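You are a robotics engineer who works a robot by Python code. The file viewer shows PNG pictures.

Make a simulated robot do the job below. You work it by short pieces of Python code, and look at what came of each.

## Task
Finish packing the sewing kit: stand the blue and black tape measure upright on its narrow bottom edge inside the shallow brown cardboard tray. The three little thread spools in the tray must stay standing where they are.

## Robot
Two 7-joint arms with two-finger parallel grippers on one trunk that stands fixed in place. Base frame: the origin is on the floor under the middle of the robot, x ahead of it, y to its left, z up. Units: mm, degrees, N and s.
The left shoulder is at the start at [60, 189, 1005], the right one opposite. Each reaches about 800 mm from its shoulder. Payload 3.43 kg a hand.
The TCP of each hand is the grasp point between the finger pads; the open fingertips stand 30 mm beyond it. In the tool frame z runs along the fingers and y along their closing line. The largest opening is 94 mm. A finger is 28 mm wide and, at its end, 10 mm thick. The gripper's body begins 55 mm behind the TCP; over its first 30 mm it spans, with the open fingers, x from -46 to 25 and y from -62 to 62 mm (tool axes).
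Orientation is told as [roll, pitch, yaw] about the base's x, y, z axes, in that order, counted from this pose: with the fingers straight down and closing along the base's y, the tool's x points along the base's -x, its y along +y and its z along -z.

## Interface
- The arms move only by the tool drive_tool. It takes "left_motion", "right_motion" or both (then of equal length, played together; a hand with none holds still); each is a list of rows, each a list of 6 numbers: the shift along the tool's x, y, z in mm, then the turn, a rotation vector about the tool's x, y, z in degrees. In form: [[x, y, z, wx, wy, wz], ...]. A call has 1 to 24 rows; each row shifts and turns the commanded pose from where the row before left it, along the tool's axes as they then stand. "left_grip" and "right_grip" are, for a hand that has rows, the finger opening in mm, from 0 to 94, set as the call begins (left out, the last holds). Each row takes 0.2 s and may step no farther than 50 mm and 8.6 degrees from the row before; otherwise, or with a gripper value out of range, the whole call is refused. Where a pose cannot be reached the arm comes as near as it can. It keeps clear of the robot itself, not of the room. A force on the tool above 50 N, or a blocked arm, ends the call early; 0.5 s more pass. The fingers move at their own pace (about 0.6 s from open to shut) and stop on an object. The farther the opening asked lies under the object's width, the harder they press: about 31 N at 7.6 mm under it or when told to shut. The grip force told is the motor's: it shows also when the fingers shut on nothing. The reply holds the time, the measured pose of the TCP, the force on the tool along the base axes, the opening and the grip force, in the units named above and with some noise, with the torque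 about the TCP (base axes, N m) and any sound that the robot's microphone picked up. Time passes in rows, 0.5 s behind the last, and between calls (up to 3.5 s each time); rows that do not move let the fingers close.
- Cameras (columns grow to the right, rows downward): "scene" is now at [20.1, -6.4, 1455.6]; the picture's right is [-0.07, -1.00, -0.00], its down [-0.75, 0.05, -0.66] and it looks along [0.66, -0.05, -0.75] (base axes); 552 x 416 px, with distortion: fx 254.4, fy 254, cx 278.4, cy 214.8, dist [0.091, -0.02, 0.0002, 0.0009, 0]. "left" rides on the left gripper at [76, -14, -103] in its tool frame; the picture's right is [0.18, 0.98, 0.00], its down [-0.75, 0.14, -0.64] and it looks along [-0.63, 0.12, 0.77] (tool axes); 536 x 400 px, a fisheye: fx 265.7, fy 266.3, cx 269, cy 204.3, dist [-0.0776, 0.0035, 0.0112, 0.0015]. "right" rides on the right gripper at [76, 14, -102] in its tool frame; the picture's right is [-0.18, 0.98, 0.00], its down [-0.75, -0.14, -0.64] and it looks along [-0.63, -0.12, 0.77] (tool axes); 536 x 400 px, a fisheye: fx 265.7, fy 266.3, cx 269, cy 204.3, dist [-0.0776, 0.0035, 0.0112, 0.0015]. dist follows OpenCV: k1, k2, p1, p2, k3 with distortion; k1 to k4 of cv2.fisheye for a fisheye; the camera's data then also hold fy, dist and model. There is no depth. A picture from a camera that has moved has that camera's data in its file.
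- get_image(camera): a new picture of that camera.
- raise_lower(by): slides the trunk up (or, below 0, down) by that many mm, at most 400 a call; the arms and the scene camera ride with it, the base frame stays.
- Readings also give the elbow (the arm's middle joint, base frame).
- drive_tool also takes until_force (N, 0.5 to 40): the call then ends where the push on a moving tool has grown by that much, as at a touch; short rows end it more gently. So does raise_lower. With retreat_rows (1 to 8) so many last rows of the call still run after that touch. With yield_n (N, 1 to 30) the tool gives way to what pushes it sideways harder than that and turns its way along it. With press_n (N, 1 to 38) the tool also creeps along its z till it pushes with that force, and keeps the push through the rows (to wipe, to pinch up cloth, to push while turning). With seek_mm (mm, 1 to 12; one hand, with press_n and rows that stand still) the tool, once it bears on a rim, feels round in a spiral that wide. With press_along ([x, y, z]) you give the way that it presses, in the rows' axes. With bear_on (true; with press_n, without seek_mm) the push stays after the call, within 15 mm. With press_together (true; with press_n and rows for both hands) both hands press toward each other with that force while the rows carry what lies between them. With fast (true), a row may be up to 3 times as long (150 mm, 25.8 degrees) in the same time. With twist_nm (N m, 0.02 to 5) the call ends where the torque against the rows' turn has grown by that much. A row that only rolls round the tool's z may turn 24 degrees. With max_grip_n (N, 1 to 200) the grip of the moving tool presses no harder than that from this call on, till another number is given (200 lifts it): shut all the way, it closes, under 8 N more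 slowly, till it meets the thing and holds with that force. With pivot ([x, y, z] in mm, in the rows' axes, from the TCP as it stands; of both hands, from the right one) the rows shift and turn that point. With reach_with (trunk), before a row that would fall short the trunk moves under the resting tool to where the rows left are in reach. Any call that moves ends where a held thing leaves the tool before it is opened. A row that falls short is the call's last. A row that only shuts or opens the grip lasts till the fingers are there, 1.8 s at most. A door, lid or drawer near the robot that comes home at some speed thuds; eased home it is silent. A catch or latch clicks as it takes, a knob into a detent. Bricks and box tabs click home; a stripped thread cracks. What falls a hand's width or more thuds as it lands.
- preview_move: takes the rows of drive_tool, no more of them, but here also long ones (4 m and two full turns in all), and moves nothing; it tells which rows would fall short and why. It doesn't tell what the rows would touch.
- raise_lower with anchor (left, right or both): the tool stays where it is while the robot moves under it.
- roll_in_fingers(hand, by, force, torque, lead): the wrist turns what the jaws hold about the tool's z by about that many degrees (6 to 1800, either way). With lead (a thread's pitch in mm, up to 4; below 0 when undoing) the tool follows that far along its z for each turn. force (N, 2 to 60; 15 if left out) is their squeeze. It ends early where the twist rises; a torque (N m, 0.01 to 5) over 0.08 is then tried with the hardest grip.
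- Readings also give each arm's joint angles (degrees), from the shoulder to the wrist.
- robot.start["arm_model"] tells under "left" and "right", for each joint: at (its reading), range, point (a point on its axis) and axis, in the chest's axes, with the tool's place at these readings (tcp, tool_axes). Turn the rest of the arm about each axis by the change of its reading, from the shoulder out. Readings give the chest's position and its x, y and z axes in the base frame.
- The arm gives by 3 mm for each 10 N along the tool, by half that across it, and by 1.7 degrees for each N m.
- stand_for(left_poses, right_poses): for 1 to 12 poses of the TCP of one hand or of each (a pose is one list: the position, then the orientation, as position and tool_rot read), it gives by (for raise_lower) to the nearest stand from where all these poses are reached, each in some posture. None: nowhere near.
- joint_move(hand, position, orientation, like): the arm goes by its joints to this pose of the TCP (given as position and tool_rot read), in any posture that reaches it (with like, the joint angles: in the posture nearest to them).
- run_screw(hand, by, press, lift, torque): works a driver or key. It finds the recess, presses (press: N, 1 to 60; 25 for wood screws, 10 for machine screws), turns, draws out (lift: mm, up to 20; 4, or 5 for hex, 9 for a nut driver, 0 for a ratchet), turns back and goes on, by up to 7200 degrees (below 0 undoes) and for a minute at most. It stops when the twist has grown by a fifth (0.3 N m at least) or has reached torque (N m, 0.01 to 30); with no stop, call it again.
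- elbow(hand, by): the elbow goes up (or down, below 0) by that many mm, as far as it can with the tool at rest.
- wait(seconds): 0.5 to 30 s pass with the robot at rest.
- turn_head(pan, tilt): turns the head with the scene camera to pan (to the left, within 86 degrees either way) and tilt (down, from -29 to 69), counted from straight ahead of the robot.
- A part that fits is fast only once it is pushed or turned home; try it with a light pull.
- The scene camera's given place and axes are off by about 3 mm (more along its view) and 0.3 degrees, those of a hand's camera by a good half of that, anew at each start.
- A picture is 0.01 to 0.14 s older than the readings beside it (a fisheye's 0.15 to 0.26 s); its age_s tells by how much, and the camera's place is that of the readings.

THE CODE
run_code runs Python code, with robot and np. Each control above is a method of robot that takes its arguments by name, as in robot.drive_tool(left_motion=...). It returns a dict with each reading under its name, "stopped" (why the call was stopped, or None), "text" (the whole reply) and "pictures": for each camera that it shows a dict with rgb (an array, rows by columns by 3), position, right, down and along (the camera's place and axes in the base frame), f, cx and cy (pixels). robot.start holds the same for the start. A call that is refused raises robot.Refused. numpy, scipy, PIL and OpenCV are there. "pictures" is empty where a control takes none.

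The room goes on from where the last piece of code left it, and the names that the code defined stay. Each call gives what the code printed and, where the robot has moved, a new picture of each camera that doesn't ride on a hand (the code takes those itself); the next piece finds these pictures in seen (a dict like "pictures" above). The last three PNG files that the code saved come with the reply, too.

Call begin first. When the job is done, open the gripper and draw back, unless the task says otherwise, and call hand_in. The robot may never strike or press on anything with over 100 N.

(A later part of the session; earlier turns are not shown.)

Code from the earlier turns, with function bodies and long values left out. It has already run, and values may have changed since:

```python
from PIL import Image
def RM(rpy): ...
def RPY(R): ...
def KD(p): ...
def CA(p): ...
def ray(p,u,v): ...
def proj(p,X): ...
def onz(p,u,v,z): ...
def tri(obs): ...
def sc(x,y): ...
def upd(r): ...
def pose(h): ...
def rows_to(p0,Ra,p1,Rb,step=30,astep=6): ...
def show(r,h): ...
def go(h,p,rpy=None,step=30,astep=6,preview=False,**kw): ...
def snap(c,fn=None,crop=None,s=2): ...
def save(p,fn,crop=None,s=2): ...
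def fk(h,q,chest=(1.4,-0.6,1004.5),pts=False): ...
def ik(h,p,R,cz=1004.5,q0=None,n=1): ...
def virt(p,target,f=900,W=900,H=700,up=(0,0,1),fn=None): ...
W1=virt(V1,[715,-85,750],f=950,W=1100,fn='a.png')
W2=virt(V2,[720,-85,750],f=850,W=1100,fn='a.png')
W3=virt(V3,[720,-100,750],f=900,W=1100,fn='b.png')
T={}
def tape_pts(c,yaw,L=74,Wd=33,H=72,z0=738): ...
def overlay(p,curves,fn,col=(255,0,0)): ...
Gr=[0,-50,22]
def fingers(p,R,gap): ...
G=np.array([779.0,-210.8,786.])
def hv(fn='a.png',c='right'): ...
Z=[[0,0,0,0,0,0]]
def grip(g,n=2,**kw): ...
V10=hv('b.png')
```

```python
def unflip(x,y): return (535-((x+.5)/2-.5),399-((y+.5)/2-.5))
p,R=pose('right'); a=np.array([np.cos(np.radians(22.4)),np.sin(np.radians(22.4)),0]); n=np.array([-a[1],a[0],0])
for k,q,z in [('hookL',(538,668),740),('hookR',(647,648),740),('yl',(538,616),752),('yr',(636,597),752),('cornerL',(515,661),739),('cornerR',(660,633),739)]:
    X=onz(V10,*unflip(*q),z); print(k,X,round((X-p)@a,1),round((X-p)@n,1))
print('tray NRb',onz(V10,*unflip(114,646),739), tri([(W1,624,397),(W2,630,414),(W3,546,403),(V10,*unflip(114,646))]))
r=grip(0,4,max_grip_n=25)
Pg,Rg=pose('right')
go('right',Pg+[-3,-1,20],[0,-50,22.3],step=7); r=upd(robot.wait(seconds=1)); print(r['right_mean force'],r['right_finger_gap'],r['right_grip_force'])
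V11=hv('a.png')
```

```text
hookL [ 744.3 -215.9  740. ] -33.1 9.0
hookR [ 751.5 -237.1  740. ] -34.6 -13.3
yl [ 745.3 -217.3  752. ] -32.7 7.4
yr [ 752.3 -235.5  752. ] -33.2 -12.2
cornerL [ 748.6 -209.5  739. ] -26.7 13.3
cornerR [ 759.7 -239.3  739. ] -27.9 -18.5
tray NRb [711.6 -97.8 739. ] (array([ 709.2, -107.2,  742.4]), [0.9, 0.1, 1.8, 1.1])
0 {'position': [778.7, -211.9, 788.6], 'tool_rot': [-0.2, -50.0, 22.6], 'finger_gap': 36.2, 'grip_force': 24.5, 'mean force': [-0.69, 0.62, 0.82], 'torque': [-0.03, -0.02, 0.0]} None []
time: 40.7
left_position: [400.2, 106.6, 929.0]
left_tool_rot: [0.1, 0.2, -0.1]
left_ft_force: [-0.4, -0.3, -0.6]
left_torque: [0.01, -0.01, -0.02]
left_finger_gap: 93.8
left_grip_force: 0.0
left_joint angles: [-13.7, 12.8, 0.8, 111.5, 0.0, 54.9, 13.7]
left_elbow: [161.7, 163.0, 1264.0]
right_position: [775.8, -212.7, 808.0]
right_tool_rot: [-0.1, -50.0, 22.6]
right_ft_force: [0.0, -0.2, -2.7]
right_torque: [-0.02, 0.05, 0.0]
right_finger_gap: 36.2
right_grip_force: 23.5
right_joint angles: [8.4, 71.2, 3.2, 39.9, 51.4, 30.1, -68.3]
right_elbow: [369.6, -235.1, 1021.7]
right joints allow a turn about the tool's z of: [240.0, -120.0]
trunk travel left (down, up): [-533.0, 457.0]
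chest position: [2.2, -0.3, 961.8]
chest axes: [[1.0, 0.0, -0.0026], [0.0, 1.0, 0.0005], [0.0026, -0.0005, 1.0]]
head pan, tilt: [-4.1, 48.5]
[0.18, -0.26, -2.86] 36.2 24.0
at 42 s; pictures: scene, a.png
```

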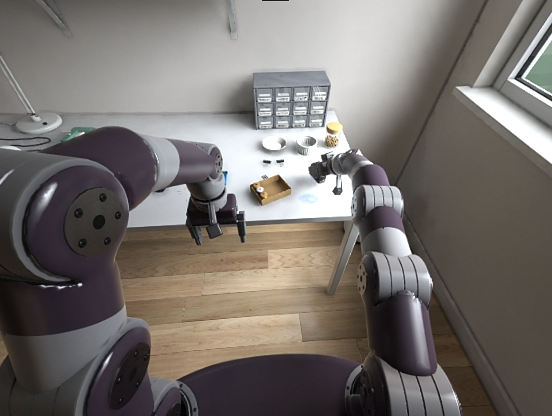

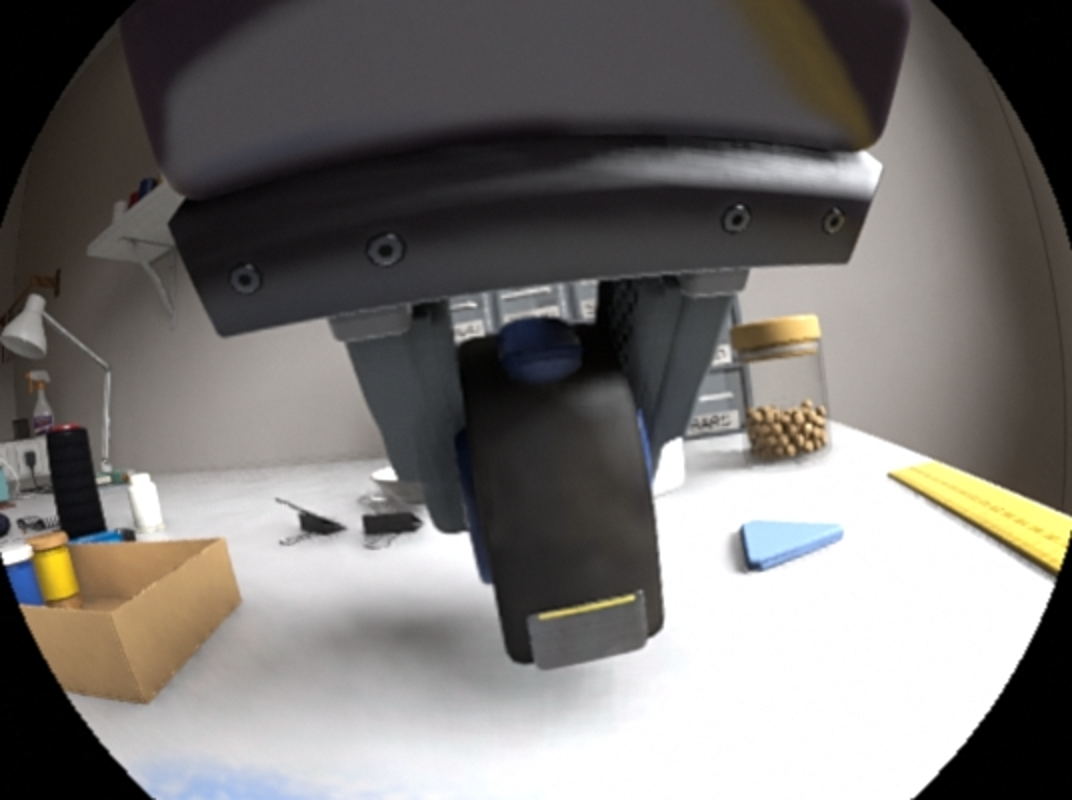

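```python
go('right',[765,-213,855],[0,-50,22.5],step=15)
go('right',[715,-125,858],[0,-50,25.5],step=15); upd(robot.wait(seconds=0.7))
V12=hv('a.png')
W12=virt(V12,[726,-28,755],f=800,W=1000,H=800)
rim=np.array([T[k][0] for k in ('NL','NR','FR','FL','NL')])
def circ(c,r): return np.array([c+[r*np.cos(t),r*np.sin(t),0] for t in np.linspace(0,2*np.pi,30)])
model=[rim]+[circ(T[k][0],13) for k in ('s1','s2','s3')]
overlay(W12,model,'b.png')
for p,rpy in [([660,100,870],[0,-35,-50]),([650,90,860],[0,-35,-45]),([670,110,860],[0,-40,-60])]:
    print(p,rpy); go('left',p,rpy,preview=True)
```

```text
time: 43.0
left_position: [400.1, 106.6, 929.0]
left_tool_rot: [0.1, 0.2, -0.1]
left_ft_force: [0.5, -0.9, 0.2]
left_torque: [0.0, -0.01, 0.02]
left_finger_gap: 93.8
left_grip_force: 0.0
left_joint angles: [-13.7, 12.8, 0.8, 111.4, 0.0, 54.9, 13.7]
left_elbow: [161.7, 163.0, 1264.0]
right_position: [765.4, -213.3, 855.9]
right_tool_rot: [0.1, -49.9, 21.9]
right_ft_force: [0.6, 1.0, -2.2]
right_torque: [-0.02, 0.04, -0.04]
right_finger_gap: 36.2
right_grip_force: 23.7
right_joint angles: [8.5, 62.9, 4.0, 46.0, 49.2, 30.8, -65.6]
right_elbow: [359.1, -234.3, 1065.5]
right joints allow a turn about the tool's z of: [240.0, -120.0]
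trunk travel left (down, up): [-533.0, 457.0]
chest position: [2.0, -0.3, 961.7]
chest axes: [[1.0, 0.0, -0.0024], [0.0, 1.0, 0.0005], [0.0024, -0.0005, 1.0]]
head pan, tilt: [-4.1, 48.5]
time: 44.9
left_position: [400.3, 106.8, 928.8]
left_tool_rot: [0.1, 0.2, -0.1]
left_ft_force: [-0.2, -0.1, 0.1]
left_torque: [0.03, 0.02, 0.02]
left_finger_gap: 93.8
left_grip_force: 0.0
left_joint angles: [-13.7, 12.9, 0.8, 111.4, 0.0, 54.9, 13.7]
left_elbow: [164.4, 162.8, 1261.8]
right_position: [715.0, -124.7, 858.9]
right_tool_rot: [0.0, -50.1, 25.5]
right_ft_force: [0.0, 0.2, -2.2]
right_torque: [-0.02, -0.01, -0.01]
right_finger_gap: 36.2
right_grip_force: 24.0
right_joint angles: [0.3, 43.6, 20.2, 60.3, 66.7, 21.2, -82.4]
right_elbow: [325.9, -190.6, 1112.7]
right joints allow a turn about the tool's z of: [260.0, -120.0]
trunk travel left (down, up): [-533.0, 457.0]
chest position: [2.0, -0.1, 961.7]
chest axes: [[1.0, 0.0, -0.0024], [0.0, 1.0, 0.0003], [0.0024, -0.0003, 1.0]]
head pan, tilt: [-4.1, 48.5]
[660, 100, 870] [0, -35, -50]
every row is in reach
[650, 90, 860] [0, -35, -45]
every row is in reach
[670, 110, 860] [0, -40, -60]
every row is in reach
at 46 s; pictures: scene, a.png, b.png
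```

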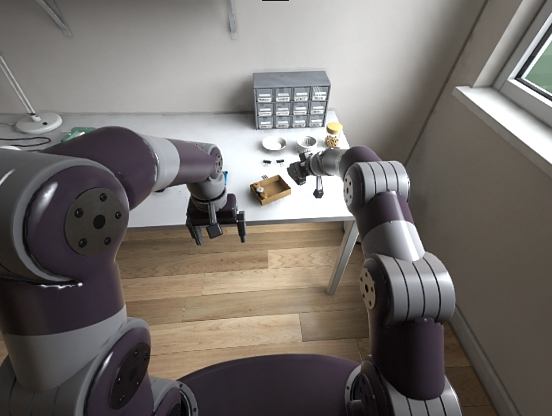

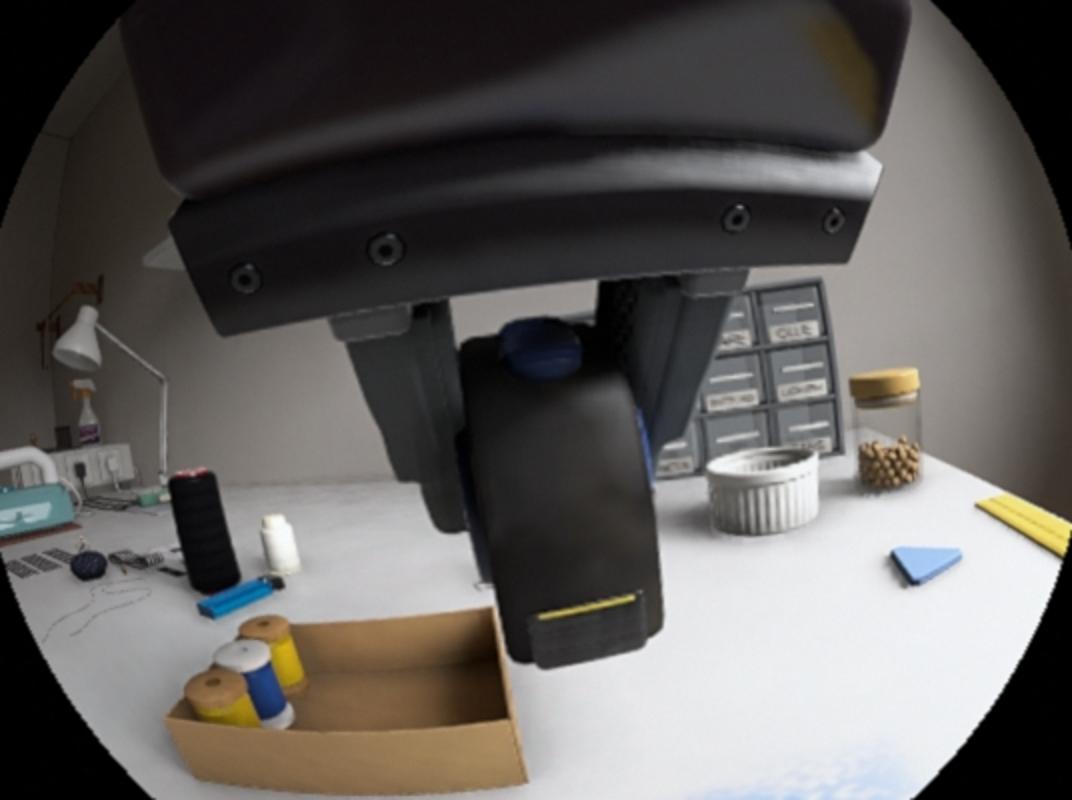

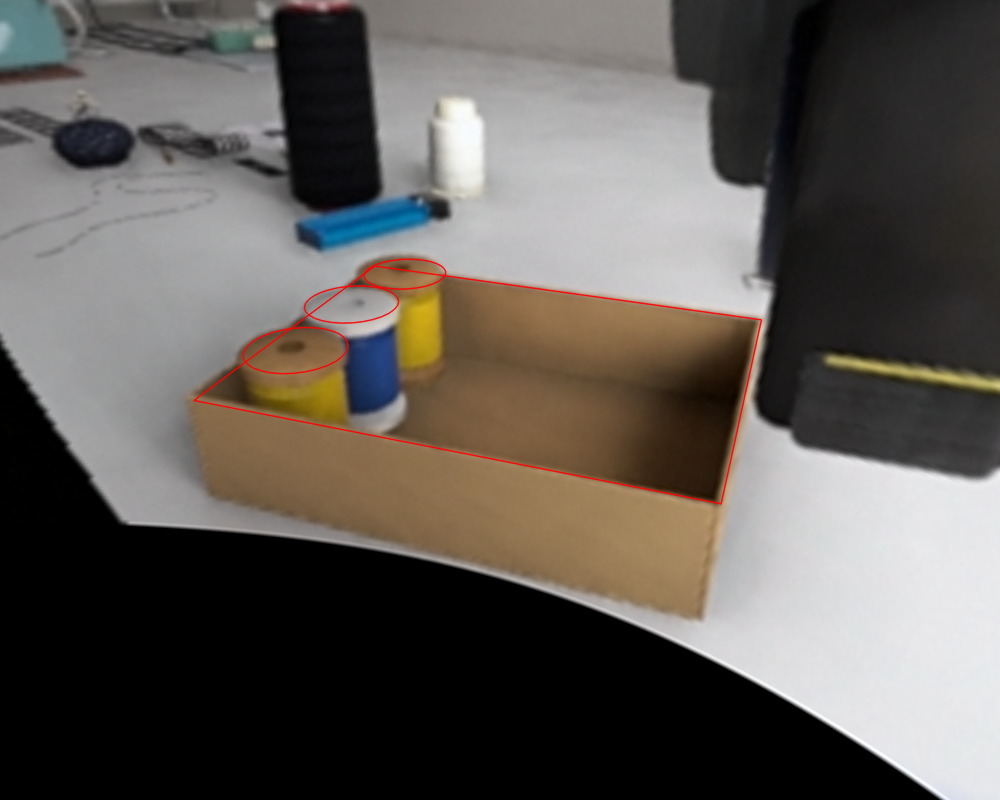

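```python
go('left',[655,100,890],[0,-35,-52],step=25)
u=np.array([np.cos(np.radians(25.5)),np.sin(np.radians(25.5)),0]); v=np.array([-u[1],u[0],0])
TC=rim[:4].mean(0); print(TC)
PL=TC-17*v-5*u
go('right',[PL[0],PL[1],838],[0,-50,25.5],step=12); upd(robot.wait(seconds=0.7))
L1=snap('left'); WL=virt(L1,[733,-44,785],f=1300,W=1000,H=800)
def held():
    p,R=pose('right'); yaw=RPY(R)[2]; a=np.array([np.cos(np.radians(yaw)),np.sin(np.radians(yaw)),0])
    return tape_pts(p+6.5*a,yaw,L=73,H=67,z0=p[2]-49.6)
overlay(WL,model+held(),'a.png'); Image.fromarray(WL['rgb']).save('b.png')
V13=hv('c.png')
```

```text
time: 48.6
left_position: [654.9, 101.1, 889.9]
left_tool_rot: [0.5, -35.2, -52.3]
left_ft_force: [0.0, -0.4, -1.0]
left_torque: [0.0, 0.01, 0.02]
left_finger_gap: 93.8
left_grip_force: 0.1
left_joint angles: [0.4, 48.2, -0.1, 67.8, 38.1, 47.1, -74.8]
left_elbow: [320.6, 189.8, 1148.8]
right_position: [714.4, -124.3, 858.4]
right_tool_rot: [0.0, -50.1, 25.5]
right_ft_force: [0.9, 0.1, -3.0]
right_torque: [-0.01, 0.0, -0.02]
right_finger_gap: 36.2
right_grip_force: 23.9
right_joint angles: [0.3, 43.2, 20.6, 60.5, 67.1, 21.1, -82.8]
right_elbow: [327.7, -187.0, 1114.7]
left joints allow a turn about the tool's z of: [100.0, -240.0]
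trunk travel left (down, up): [-533.0, 457.0]
chest position: [2.3, 0.3, 960.6]
chest axes: [[1.0, 0.0, -0.0032], [0.0, 1.0, 0.0001], [0.0032, -0.0001, 1.0]]
head pan, tilt: [-4.1, 48.5]
[726.3 -28.2 769.2]
time: 51.1
left_position: [656.0, 99.4, 890.7]
left_tool_rot: [0.5, -35.2, -52.3]
left_ft_force: [-0.4, 0.4, 0.0]
left_torque: [-0.01, -0.02, 0.0]
left_finger_gap: 93.8
left_grip_force: 0.1
left_joint angles: [0.4, 48.1, -0.1, 68.0, 38.1, 47.1, -74.8]
left_elbow: [320.3, 189.7, 1146.6]
right_position: [729.6, -46.8, 836.9]
right_tool_rot: [0.0, -50.1, 25.5]
right_ft_force: [0.8, 0.0, -2.5]
right_torque: [0.04, 0.01, 0.0]
right_finger_gap: 36.2
right_grip_force: 24.0
right_joint angles: [-8.1, 52.3, 13.7, 57.3, 59.8, 15.3, -70.3]
right_elbow: [341.0, -151.3, 1090.0]
right joints allow a turn about the tool's z of: [250.0, -130.0]
trunk travel left (down, up): [-533.0, 457.0]
chest position: [2.3, 0.6, 960.6]
chest axes: [[1.0, 0.0, -0.0032], [0.0, 1.0, -0.0002], [0.0032, 0.0002, 1.0]]
head pan, tilt: [-4.1, 48.5]
at 52 s; pictures: scene, a.png, b.png, c.png
```

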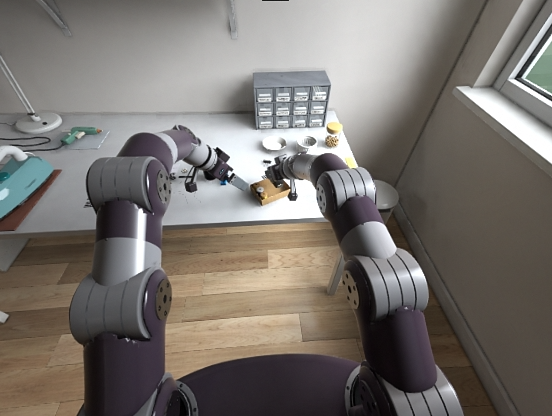

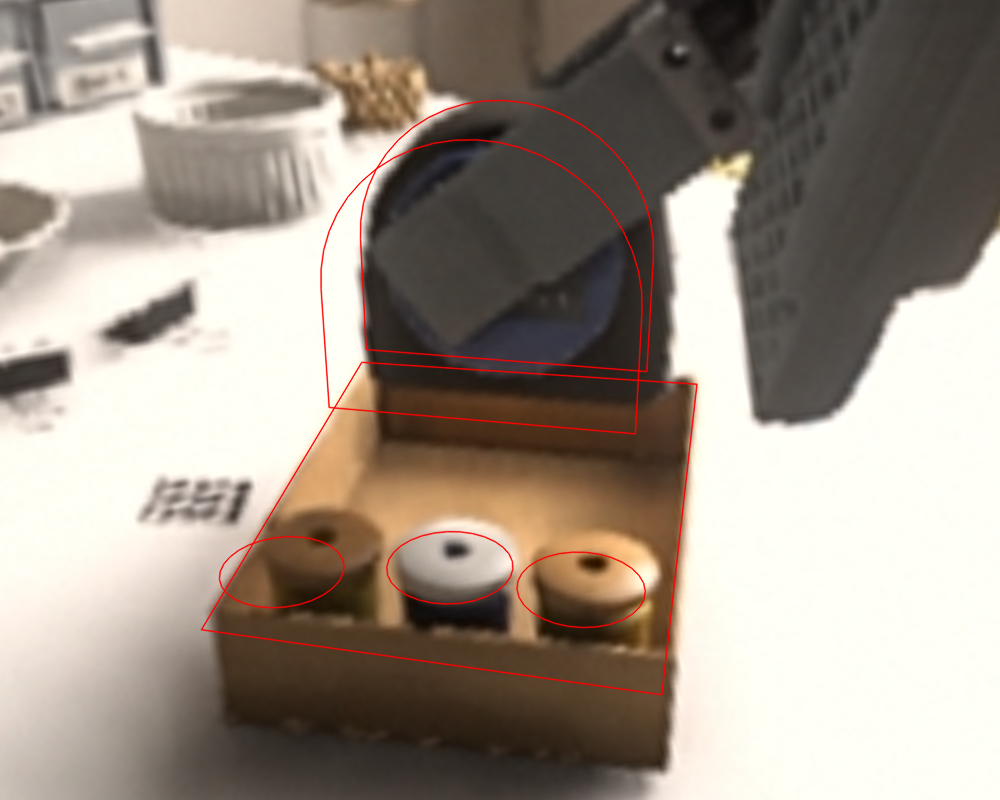

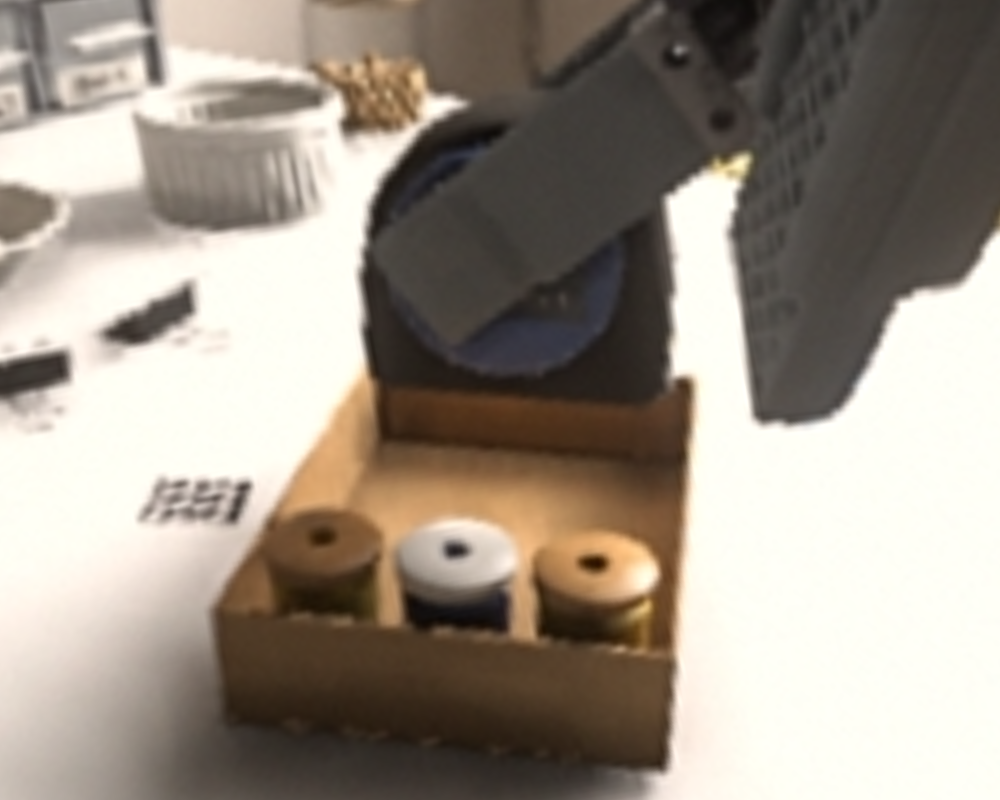

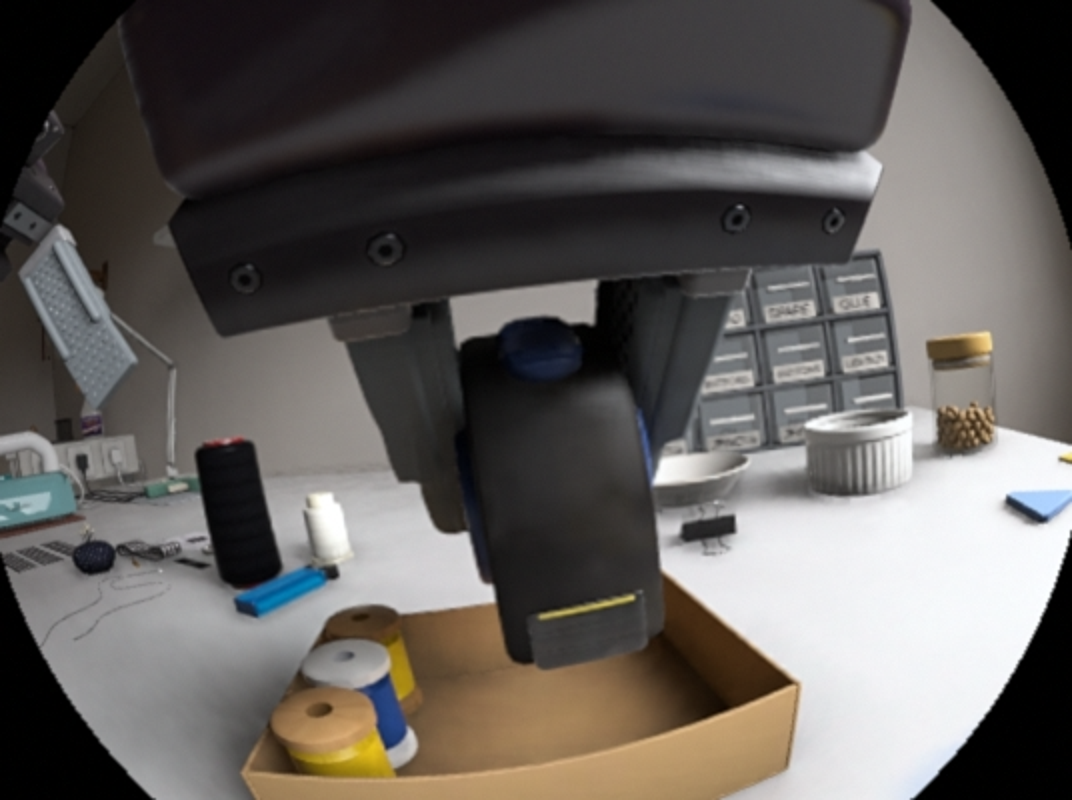

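```python
def onplane(p,uu,vv,n,d):
    o,r=ray(p,uu,vv); return o+r*(d-o@n)/(r@n)
def uvz(X): return np.array([(X-TC)@u,(X-TC)@v,X[2]])
print('NL',tri([(W1,101,430),(W2,52,495),(W3,106,213),(WL,676,657)]))
for k,q,vv in [('NL',(676,657),64),('FL',(214,611),64),('NLb',(667,769),64),('FLb',(229,722),64),('NR',(692,380),-64),('FRb_in',(383,438),-63),('tape far b',(372,374),-1),('tape far mid',(362,270),-1),('tape near b',(650,402),-1),('tape hook',(673,380),-28),('tape near R',(676,300),-33),('tape near L',(650,300),-1)]:
    print(k,uvz(onplane(WL,*q,v,TC@v+vv)))
print(uvz(pose('right')[0]))
WL2=virt(L1,[733,-44,800],f=2400,W=1000,H=800); im=(255*(WL2['rgb']/255.)**0.55).astype(np.uint8); Image.fromarray(im).save('a.png')
```

```text
NL (array([655. ,   5.3, 772.2]), [2.1, 0.5, 1.5, 1.8])
NL [-49.   64.  776.5]
FL [ 42.5  64.  775. ]
NLb [-49.   64.  748.8]
FLb [ 42.2  64.  746.5]
NR [-46.1 -64.  771.5]
FRb_in [ 42.6 -63.  745. ]
tape far b [ 26.6  -1.  797.5]
tape far mid [ 27.7  -1.  823.4]
tape near b [-38.1  -1.  796.2]
tape hook [-42.  -28.  788.8]
tape near R [-41.3 -33.  808. ]
tape near L [-36.8  -1.  821. ]
[ -5.  -18.2 837. ]
at 52 s; pictures: a.png
```

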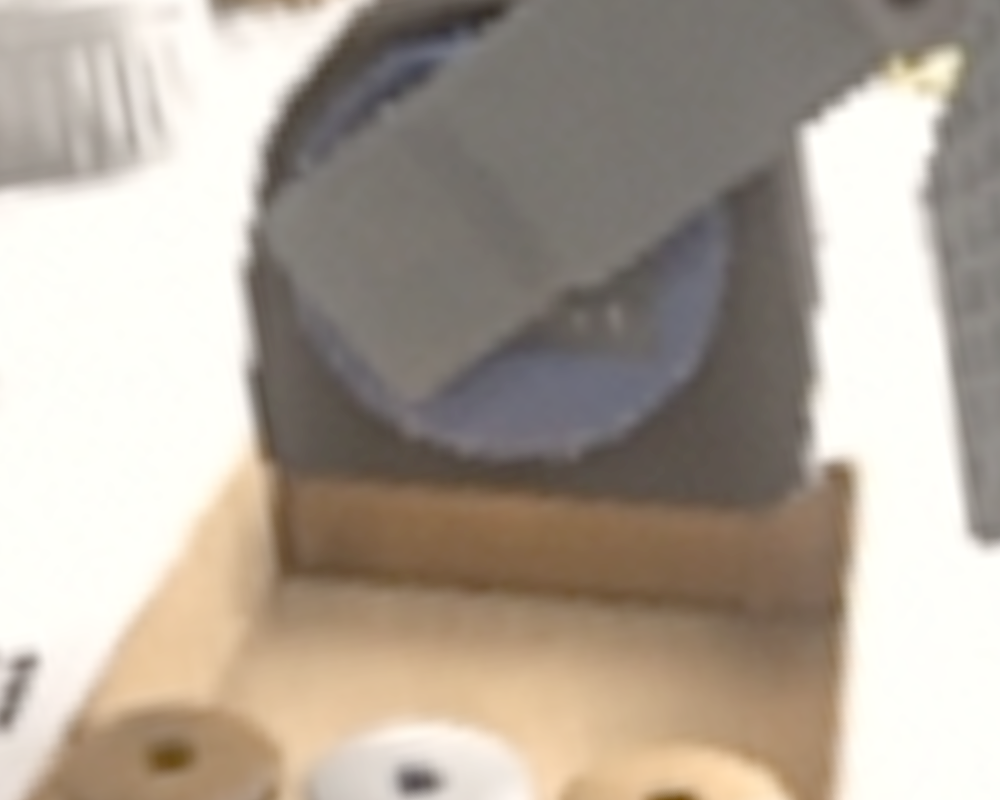

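```python
PL=TC-16.5*v-0.5*u
go('right',[PL[0],PL[1],832],[0,-50,25.3],step=5)
go('right',[PL[0],PL[1],808],[0,-50,25.3],step=4,until_force=1.5); r=upd(robot.wait(seconds=1)); print(r['right_mean force'],uvz(pose('right')[0]))
L2=snap('left'); WL=virt(L2,[733,-44,775],f=1500,W=1000,H=800); Image.fromarray((255*(WL['rgb']/255.)**0.65).astype(np.uint8)).save('a.png')
V14=hv('b.png')
```

```text
time: 52.7
left_position: [656.0, 99.5, 890.8]
left_tool_rot: [0.5, -35.2, -52.3]
left_ft_force: [0.0, -0.7, -0.6]
left_torque: [-0.02, 0.0, -0.01]
left_finger_gap: 93.8
left_grip_force: 0.0
left_joint angles: [0.4, 48.0, -0.1, 68.0, 38.1, 47.1, -74.8]
left_elbow: [320.3, 189.7, 1146.6]
right_position: [733.6, -42.3, 832.0]
right_tool_rot: [0.0, -50.1, 25.5]
right_ft_force: [0.5, 0.7, -3.5]
right_torque: [-0.01, 0.02, 0.0]
right_finger_gap: 36.2
right_grip_force: 23.3
right_joint angles: [-8.4, 54.4, 12.4, 56.2, 58.6, 15.2, -68.8]
right_elbow: [345.2, -149.4, 1082.9]
right joints allow a turn about the tool's z of: [240.0, -130.0]
trunk travel left (down, up): [-533.0, 457.0]
chest position: [2.3, 0.6, 960.6]
chest axes: [[1.0, 0.0, -0.0031], [0.0, 1.0, -0.0002], [0.0031, 0.0002, 1.0]]
head pan, tilt: [-4.1, 48.5]
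time: 54.7
left_position: [656.0, 99.5, 890.8]
left_tool_rot: [0.5, -35.2, -52.3]
left_ft_force: [-1.0, -0.1, 0.0]
left_torque: [0.0, 0.01, 0.04]
left_finger_gap: 93.8
left_grip_force: 0.0
left_joint angles: [0.4, 48.0, -0.1, 68.0, 38.1, 47.1, -74.8]
left_elbow: [320.3, 189.7, 1146.6]
right_position: [732.4, -43.6, 808.4]
right_tool_rot: [0.0, -50.1, 25.5]
right_ft_force: [0.2, -0.4, -2.6]
right_torque: [-0.02, 0.0, 0.03]
right_finger_gap: 36.2
right_grip_force: 23.7
right_joint angles: [-8.4, 54.6, 17.9, 52.4, 64.6, 14.4, -75.1]
right_elbow: [346.9, -145.3, 1067.1]
right joints allow a turn about the tool's z of: [250.0, -130.0]
trunk travel left (down, up): [-533.0, 457.0]
chest position: [2.3, 0.6, 960.6]
chest axes: [[1.0, 0.0, -0.0032], [0.0, 1.0, -0.0002], [0.0032, 0.0002, 1.0]]
head pan, tilt: [-4.1, 48.5]
[0.0, -0.3, -2.54] [ -1.1 -16.6 808.4]
at 56 s; pictures: scene, a.png, b.png
```

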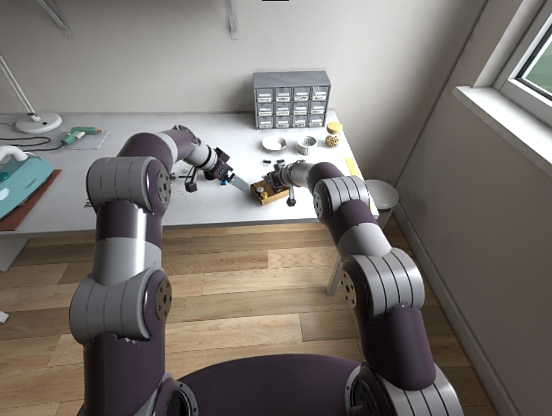

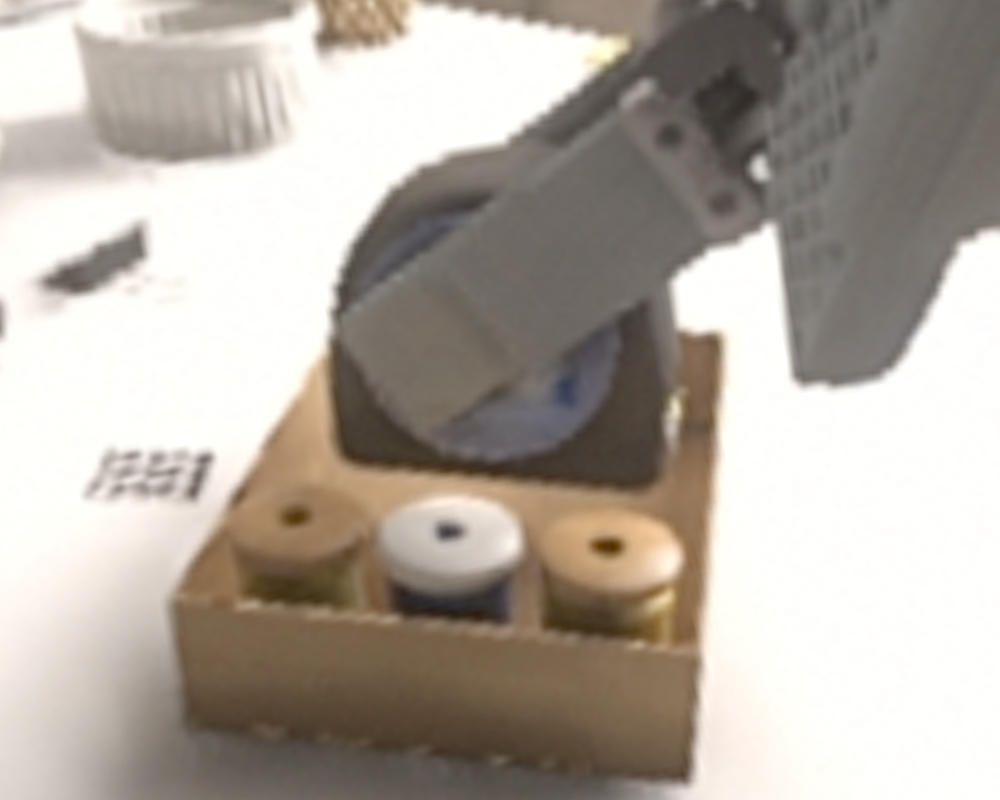

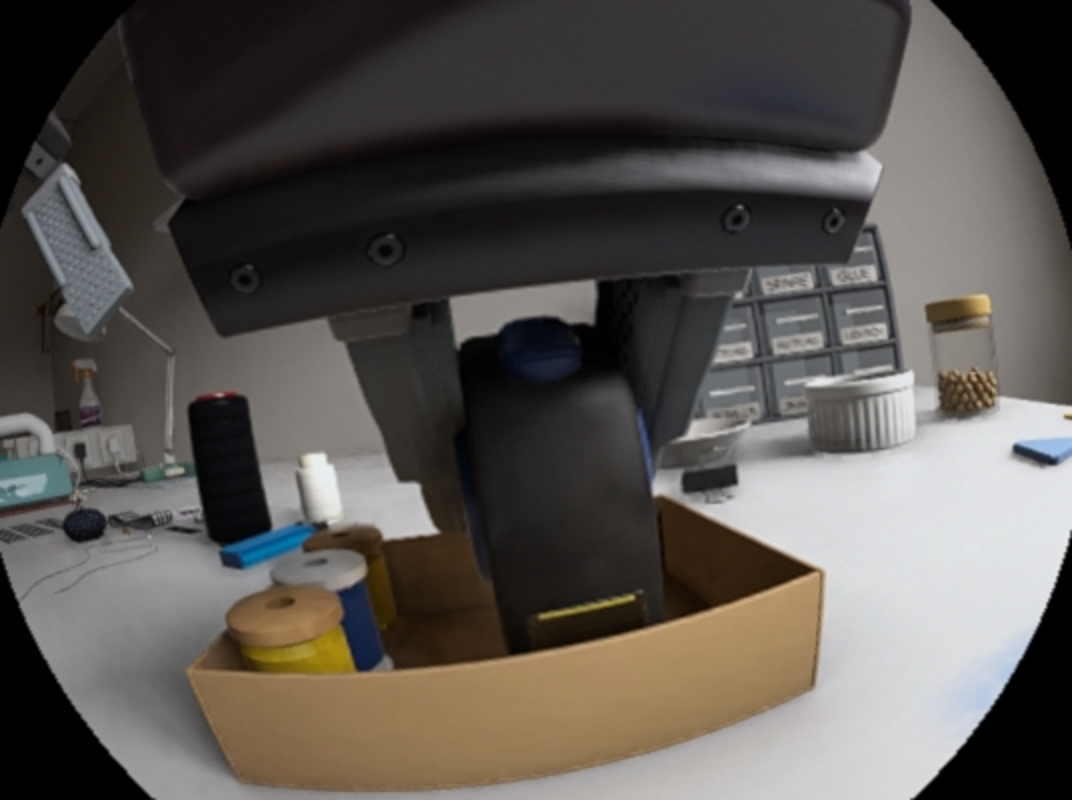

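```python
go('right',[PL[0],PL[1],796],[0,-50,25.4],step=3,until_force=2.5)
r=go('right',[PL[0],PL[1],786],[0,-50,25.4],step=1,until_force=2.5)
r=upd(robot.wait(seconds=1)); print(r['right_mean force'],r['right_torque'],uvz(pose('right')[0]))
L2=snap('left'); WL=virt(L2,[733,-44,775],f=1500,W=1000,H=800); Image.fromarray((255*(WL['rgb']/255.)**0.65).astype(np.uint8)).save('a.png')
V14=hv('b.png')
```

```text
time: 57.3
left_position: [656.0, 99.5, 890.8]
left_tool_rot: [0.5, -35.2, -52.3]
left_ft_force: [-0.7, 0.4, -0.3]
left_torque: [0.01, 0.03, 0.01]
left_finger_gap: 93.8
left_grip_force: 0.1
left_joint angles: [0.4, 48.0, -0.1, 68.0, 38.1, 47.1, -74.8]
left_elbow: [320.3, 189.7, 1146.6]
right_position: [733.2, -42.7, 794.2]
right_tool_rot: [0.1, -49.8, 25.1]
right_ft_force: [-0.8, 0.7, -2.9]
right_torque: [0.01, 0.03, 0.02]
right_finger_gap: 36.2
right_grip_force: 24.0
right_joint angles: [-8.5, 55.6, 19.4, 50.5, 66.1, 13.8, -76.3]
right_elbow: [346.8, -145.8, 1057.7]
right joints allow a turn about the tool's z of: [260.0, -130.0]
trunk travel left (down, up): [-533.0, 457.0]
chest position: [2.4, 0.6, 960.7]
chest axes: [[1.0, 0.0, -0.0032], [0.0, 1.0, -0.0002], [0.0032, 0.0002, 1.0]]
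head pan, tilt: [-4.1, 48.5]
time: 59.3
left_position: [655.8, 99.6, 890.9]
left_tool_rot: [0.5, -35.2, -52.3]
left_ft_force: [-0.2, -0.3, 0.6]
left_torque: [0.0, -0.01, -0.02]
left_finger_gap: 93.8
left_grip_force: 0.2
left_joint angles: [0.4, 48.1, -0.1, 68.0, 38.1, 47.1, -74.8]
left_elbow: [320.3, 189.7, 1146.6]
right_position: [732.9, -43.9, 789.9]
right_tool_rot: [0.0, -50.0, 25.2]
right_ft_force: [-0.2, 0.8, -0.2]
right_torque: [0.03, -0.06, 0.01]
right_finger_gap: 36.2
right_grip_force: 23.9
right_joint angles: [-8.4, 55.4, 21.5, 48.8, 67.9, 13.8, -78.3]
right_elbow: [351.0, -146.1, 1054.4]
right joints allow a turn about the tool's z of: [260.0, -130.0]
trunk travel left (down, up): [-533.0, 457.0]
chest position: [2.1, 0.7, 960.7]
chest axes: [[1.0, 0.0, -0.0029], [0.0, 1.0, -0.0003], [0.0029, 0.0003, 1.0]]
head pan, tilt: [-4.1, 48.5]
[0.26, 0.72, 1.12] [0.03, -0.16, 0.04] [ -0.9 -17.  789.9]
at 60 s; pictures: scene, a.png, b.png
```

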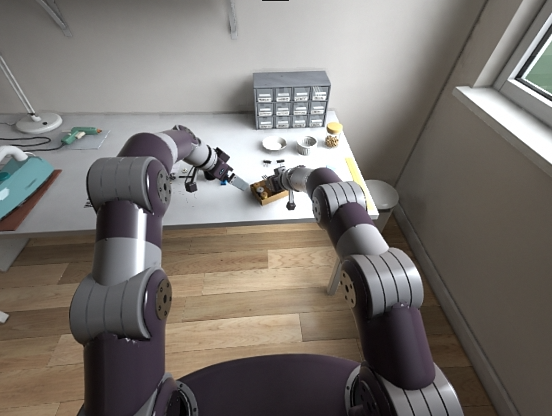

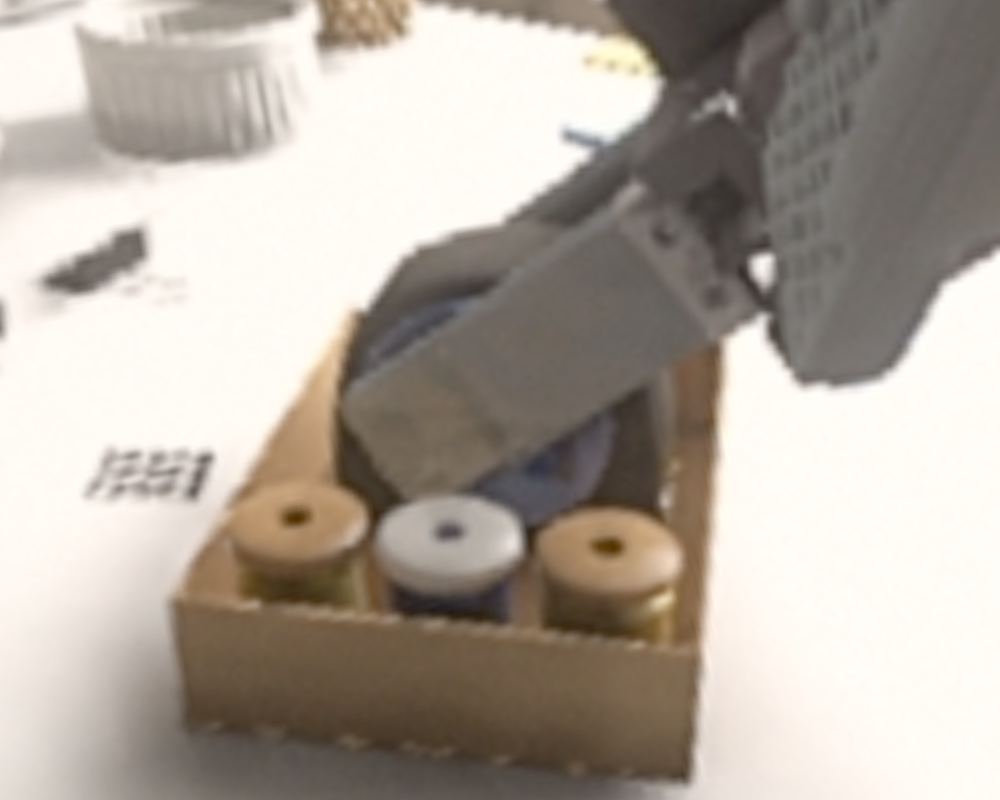

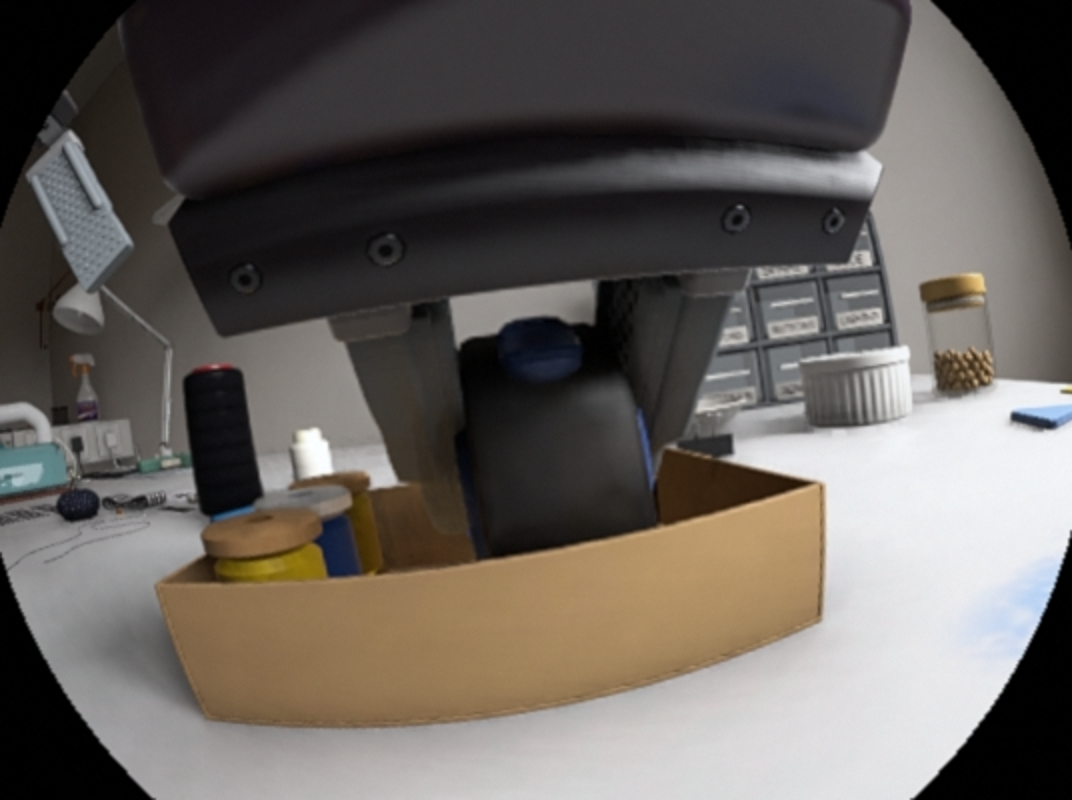

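```python
grip(40,4,max_grip_n=7)
grip(47,4)
L2=snap('left'); WL=virt(L2,[733,-44,775],f=1500,W=1000,H=800); Image.fromarray((255*(WL['rgb']/255.)**0.65).astype(np.uint8)).save('a.png')
V14=hv('b.png')
```

```text
40 {'position': [732.3, -43.0, 788.7], 'tool_rot': [-0.2, -50.0, 25.3], 'finger_gap': 41.0, 'grip_force': 0.1, 'mean force': [-0.16, 0.15, 0.31], 'torque': [0.02, 0.02, 0.0]} None []
47 {'position': [732.3, -44.0, 790.2], 'tool_rot': [-0.1, -49.9, 25.4], 'finger_gap': 46.6, 'grip_force': 0.1, 'mean force': [-0.34, 0.1, -0.03], 'torque': [0.0, 0.02, 0.0]} None []
at 63 s; pictures: scene, a.png, b.png
```

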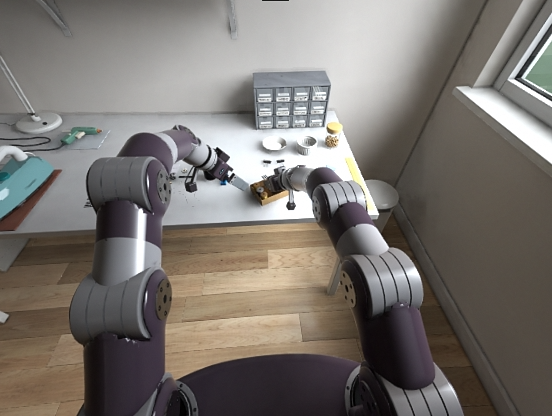

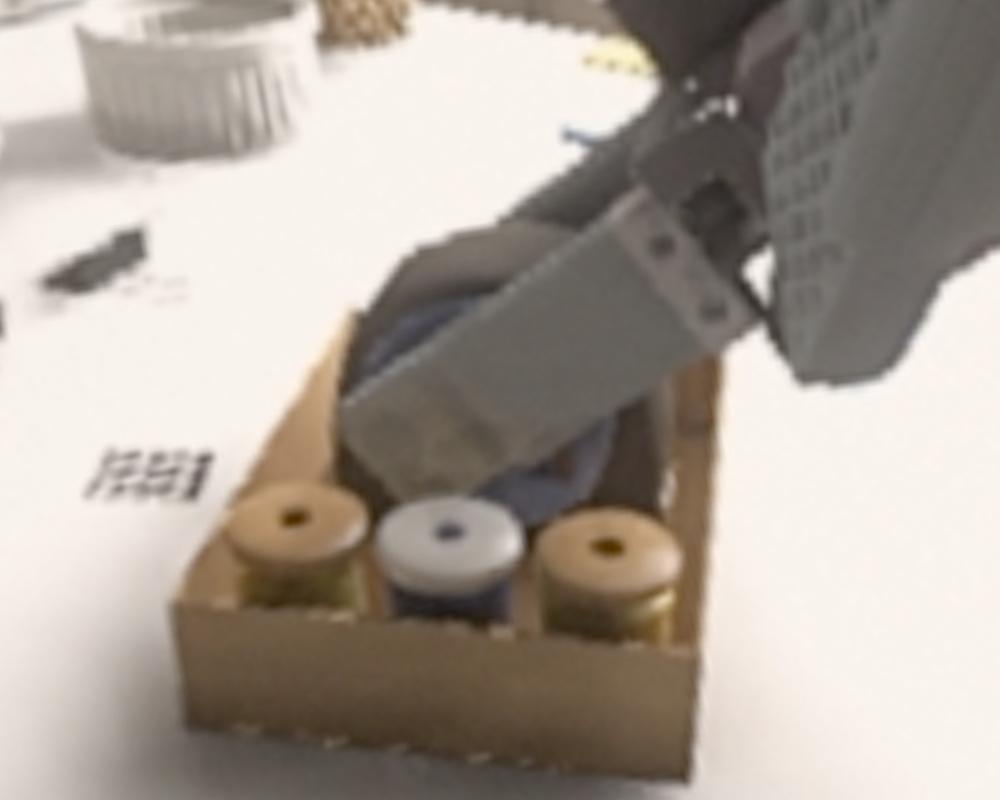

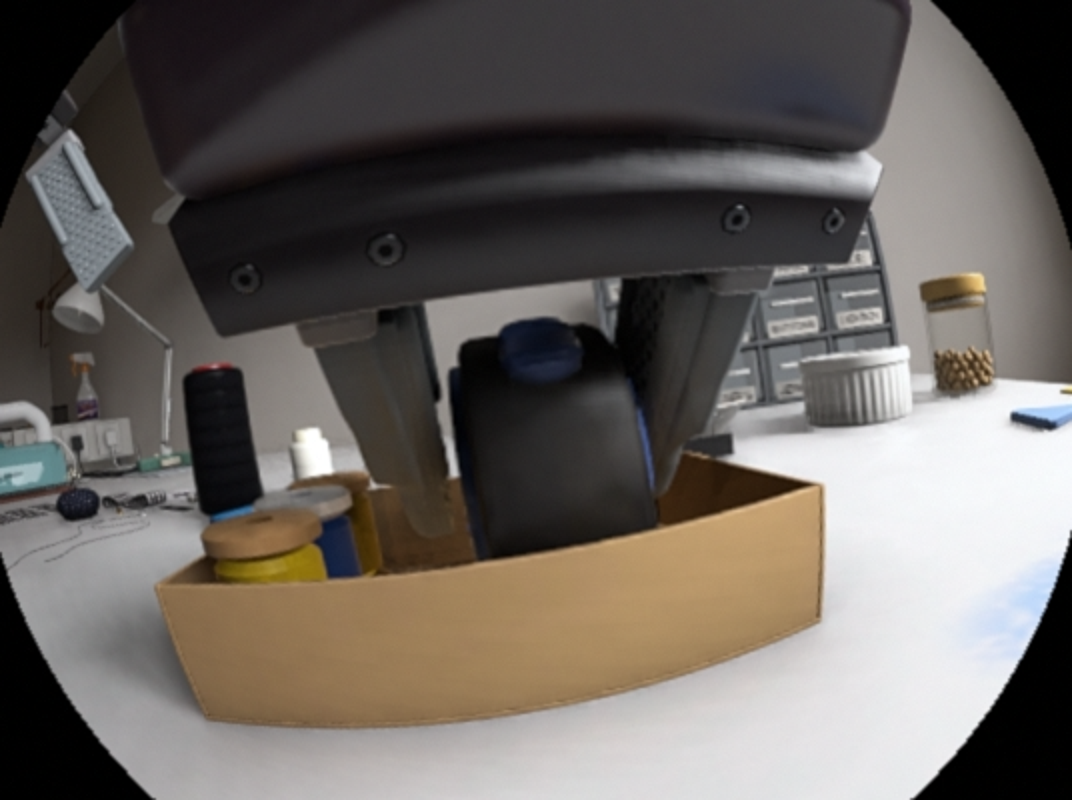

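```python
grip(51,3)
p,R=pose('right')
go('right',p+[0,0,30]-10*u,None,step=5,until_force=2)
hv('a.png')
grip(70,3)
p,R=pose('right')
go('right',p+[0,0,55]-25*u,None,step=12,until_force=3)
grip(94,3,max_grip_n=200)
L2=snap('left'); WL=virt(L2,[733,-44,775],f=1500,W=1000,H=800); Image.fromarray((255*(WL['rgb']/255.)**0.65).astype(np.uint8)).save('b.png')
V15=hv('c.png')
```

```text
51 {'position': [732.2, -44.2, 790.2], 'tool_rot': [-0.2, -49.9, 25.2], 'finger_gap': 50.8, 'grip_force': 0.0, 'mean force': [-0.25, 0.17, 0.03], 'torque': [-0.01, 0.04, -0.02]} None []
time: 66.0
left_position: [655.9, 99.5, 890.9]
left_tool_rot: [0.5, -35.2, -52.3]
left_ft_force: [-0.7, -0.2, 0.7]
left_torque: [-0.01, 0.02, 0.04]
left_finger_gap: 93.8
left_grip_force: 0.1
left_joint angles: [0.4, 48.1, -0.1, 67.9, 38.1, 47.1, -74.8]
left_elbow: [320.5, 189.4, 1145.6]
right_position: [722.4, -47.3, 818.9]
right_tool_rot: [-0.2, -49.9, 25.2]
right_ft_force: [0.5, -0.2, -1.2]
right_torque: [0.01, -0.03, 0.01]
right_finger_gap: 50.8
right_grip_force: 0.1
right_joint angles: [-8.2, 49.8, 21.7, 53.9, 66.0, 14.1, -76.5]
right_elbow: [339.2, -147.7, 1080.6]
right joints allow a turn about the tool's z of: [260.0, -130.0]
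trunk travel left (down, up): [-533.0, 457.0]
chest position: [1.9, 0.6, 960.7]
chest axes: [[1.0, 0.0, -0.0027], [0.0, 1.0, -0.0002], [0.0027, 0.0002, 1.0]]
head pan, tilt: [-4.1, 48.5]
70 {'position': [722.7, -46.9, 818.8], 'tool_rot': [-0.1, -49.8, 25.1], 'finger_gap': 69.8, 'grip_force': 0.0, 'mean force': [-0.01, -0.27, 0.23], 'torque': [0.02, -0.01, 0.01]} None []
time: 69.8
left_position: [655.8, 99.5, 890.9]
left_tool_rot: [0.5, -35.2, -52.3]
left_ft_force: [0.5, 0.3, -0.4]
left_torque: [-0.01, 0.01, 0.02]
left_finger_gap: 93.8
left_grip_force: 0.2
left_joint angles: [0.4, 48.2, -0.1, 67.9, 38.1, 47.1, -74.8]
left_elbow: [321.6, 190.8, 1148.7]
right_position: [699.8, -58.1, 874.2]
right_tool_rot: [-0.1, -49.8, 25.2]
right_ft_force: [0.2, 0.2, -0.8]
right_torque: [-0.02, 0.05, -0.02]
right_finger_gap: 69.8
right_grip_force: 0.1
right_joint angles: [-7.3, 39.4, 21.4, 63.3, 62.3, 15.2, -73.1]
right_elbow: [315.2, -154.8, 1129.7]
right joints allow a turn about the tool's z of: [250.0, -130.0]
trunk travel left (down, up): [-533.0, 457.0]
chest position: [1.8, 0.6, 960.7]
chest axes: [[1.0, 0.0, -0.0025], [0.0, 1.0, -0.0002], [0.0025, 0.0002, 1.0]]
head pan, tilt: [-4.1, 48.5]
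94 {'position': [700.1, -57.8, 874.0], 'tool_rot': [-0.1, -49.8, 25.2], 'finger_gap': 93.8, 'grip_force': 0.0, 'mean force': [0.08, -0.37, -0.24], 'torque': [0.01, 0.0, -0.02]} None []
at 71 s; pictures: scene, a.png, b.png, c.png
```

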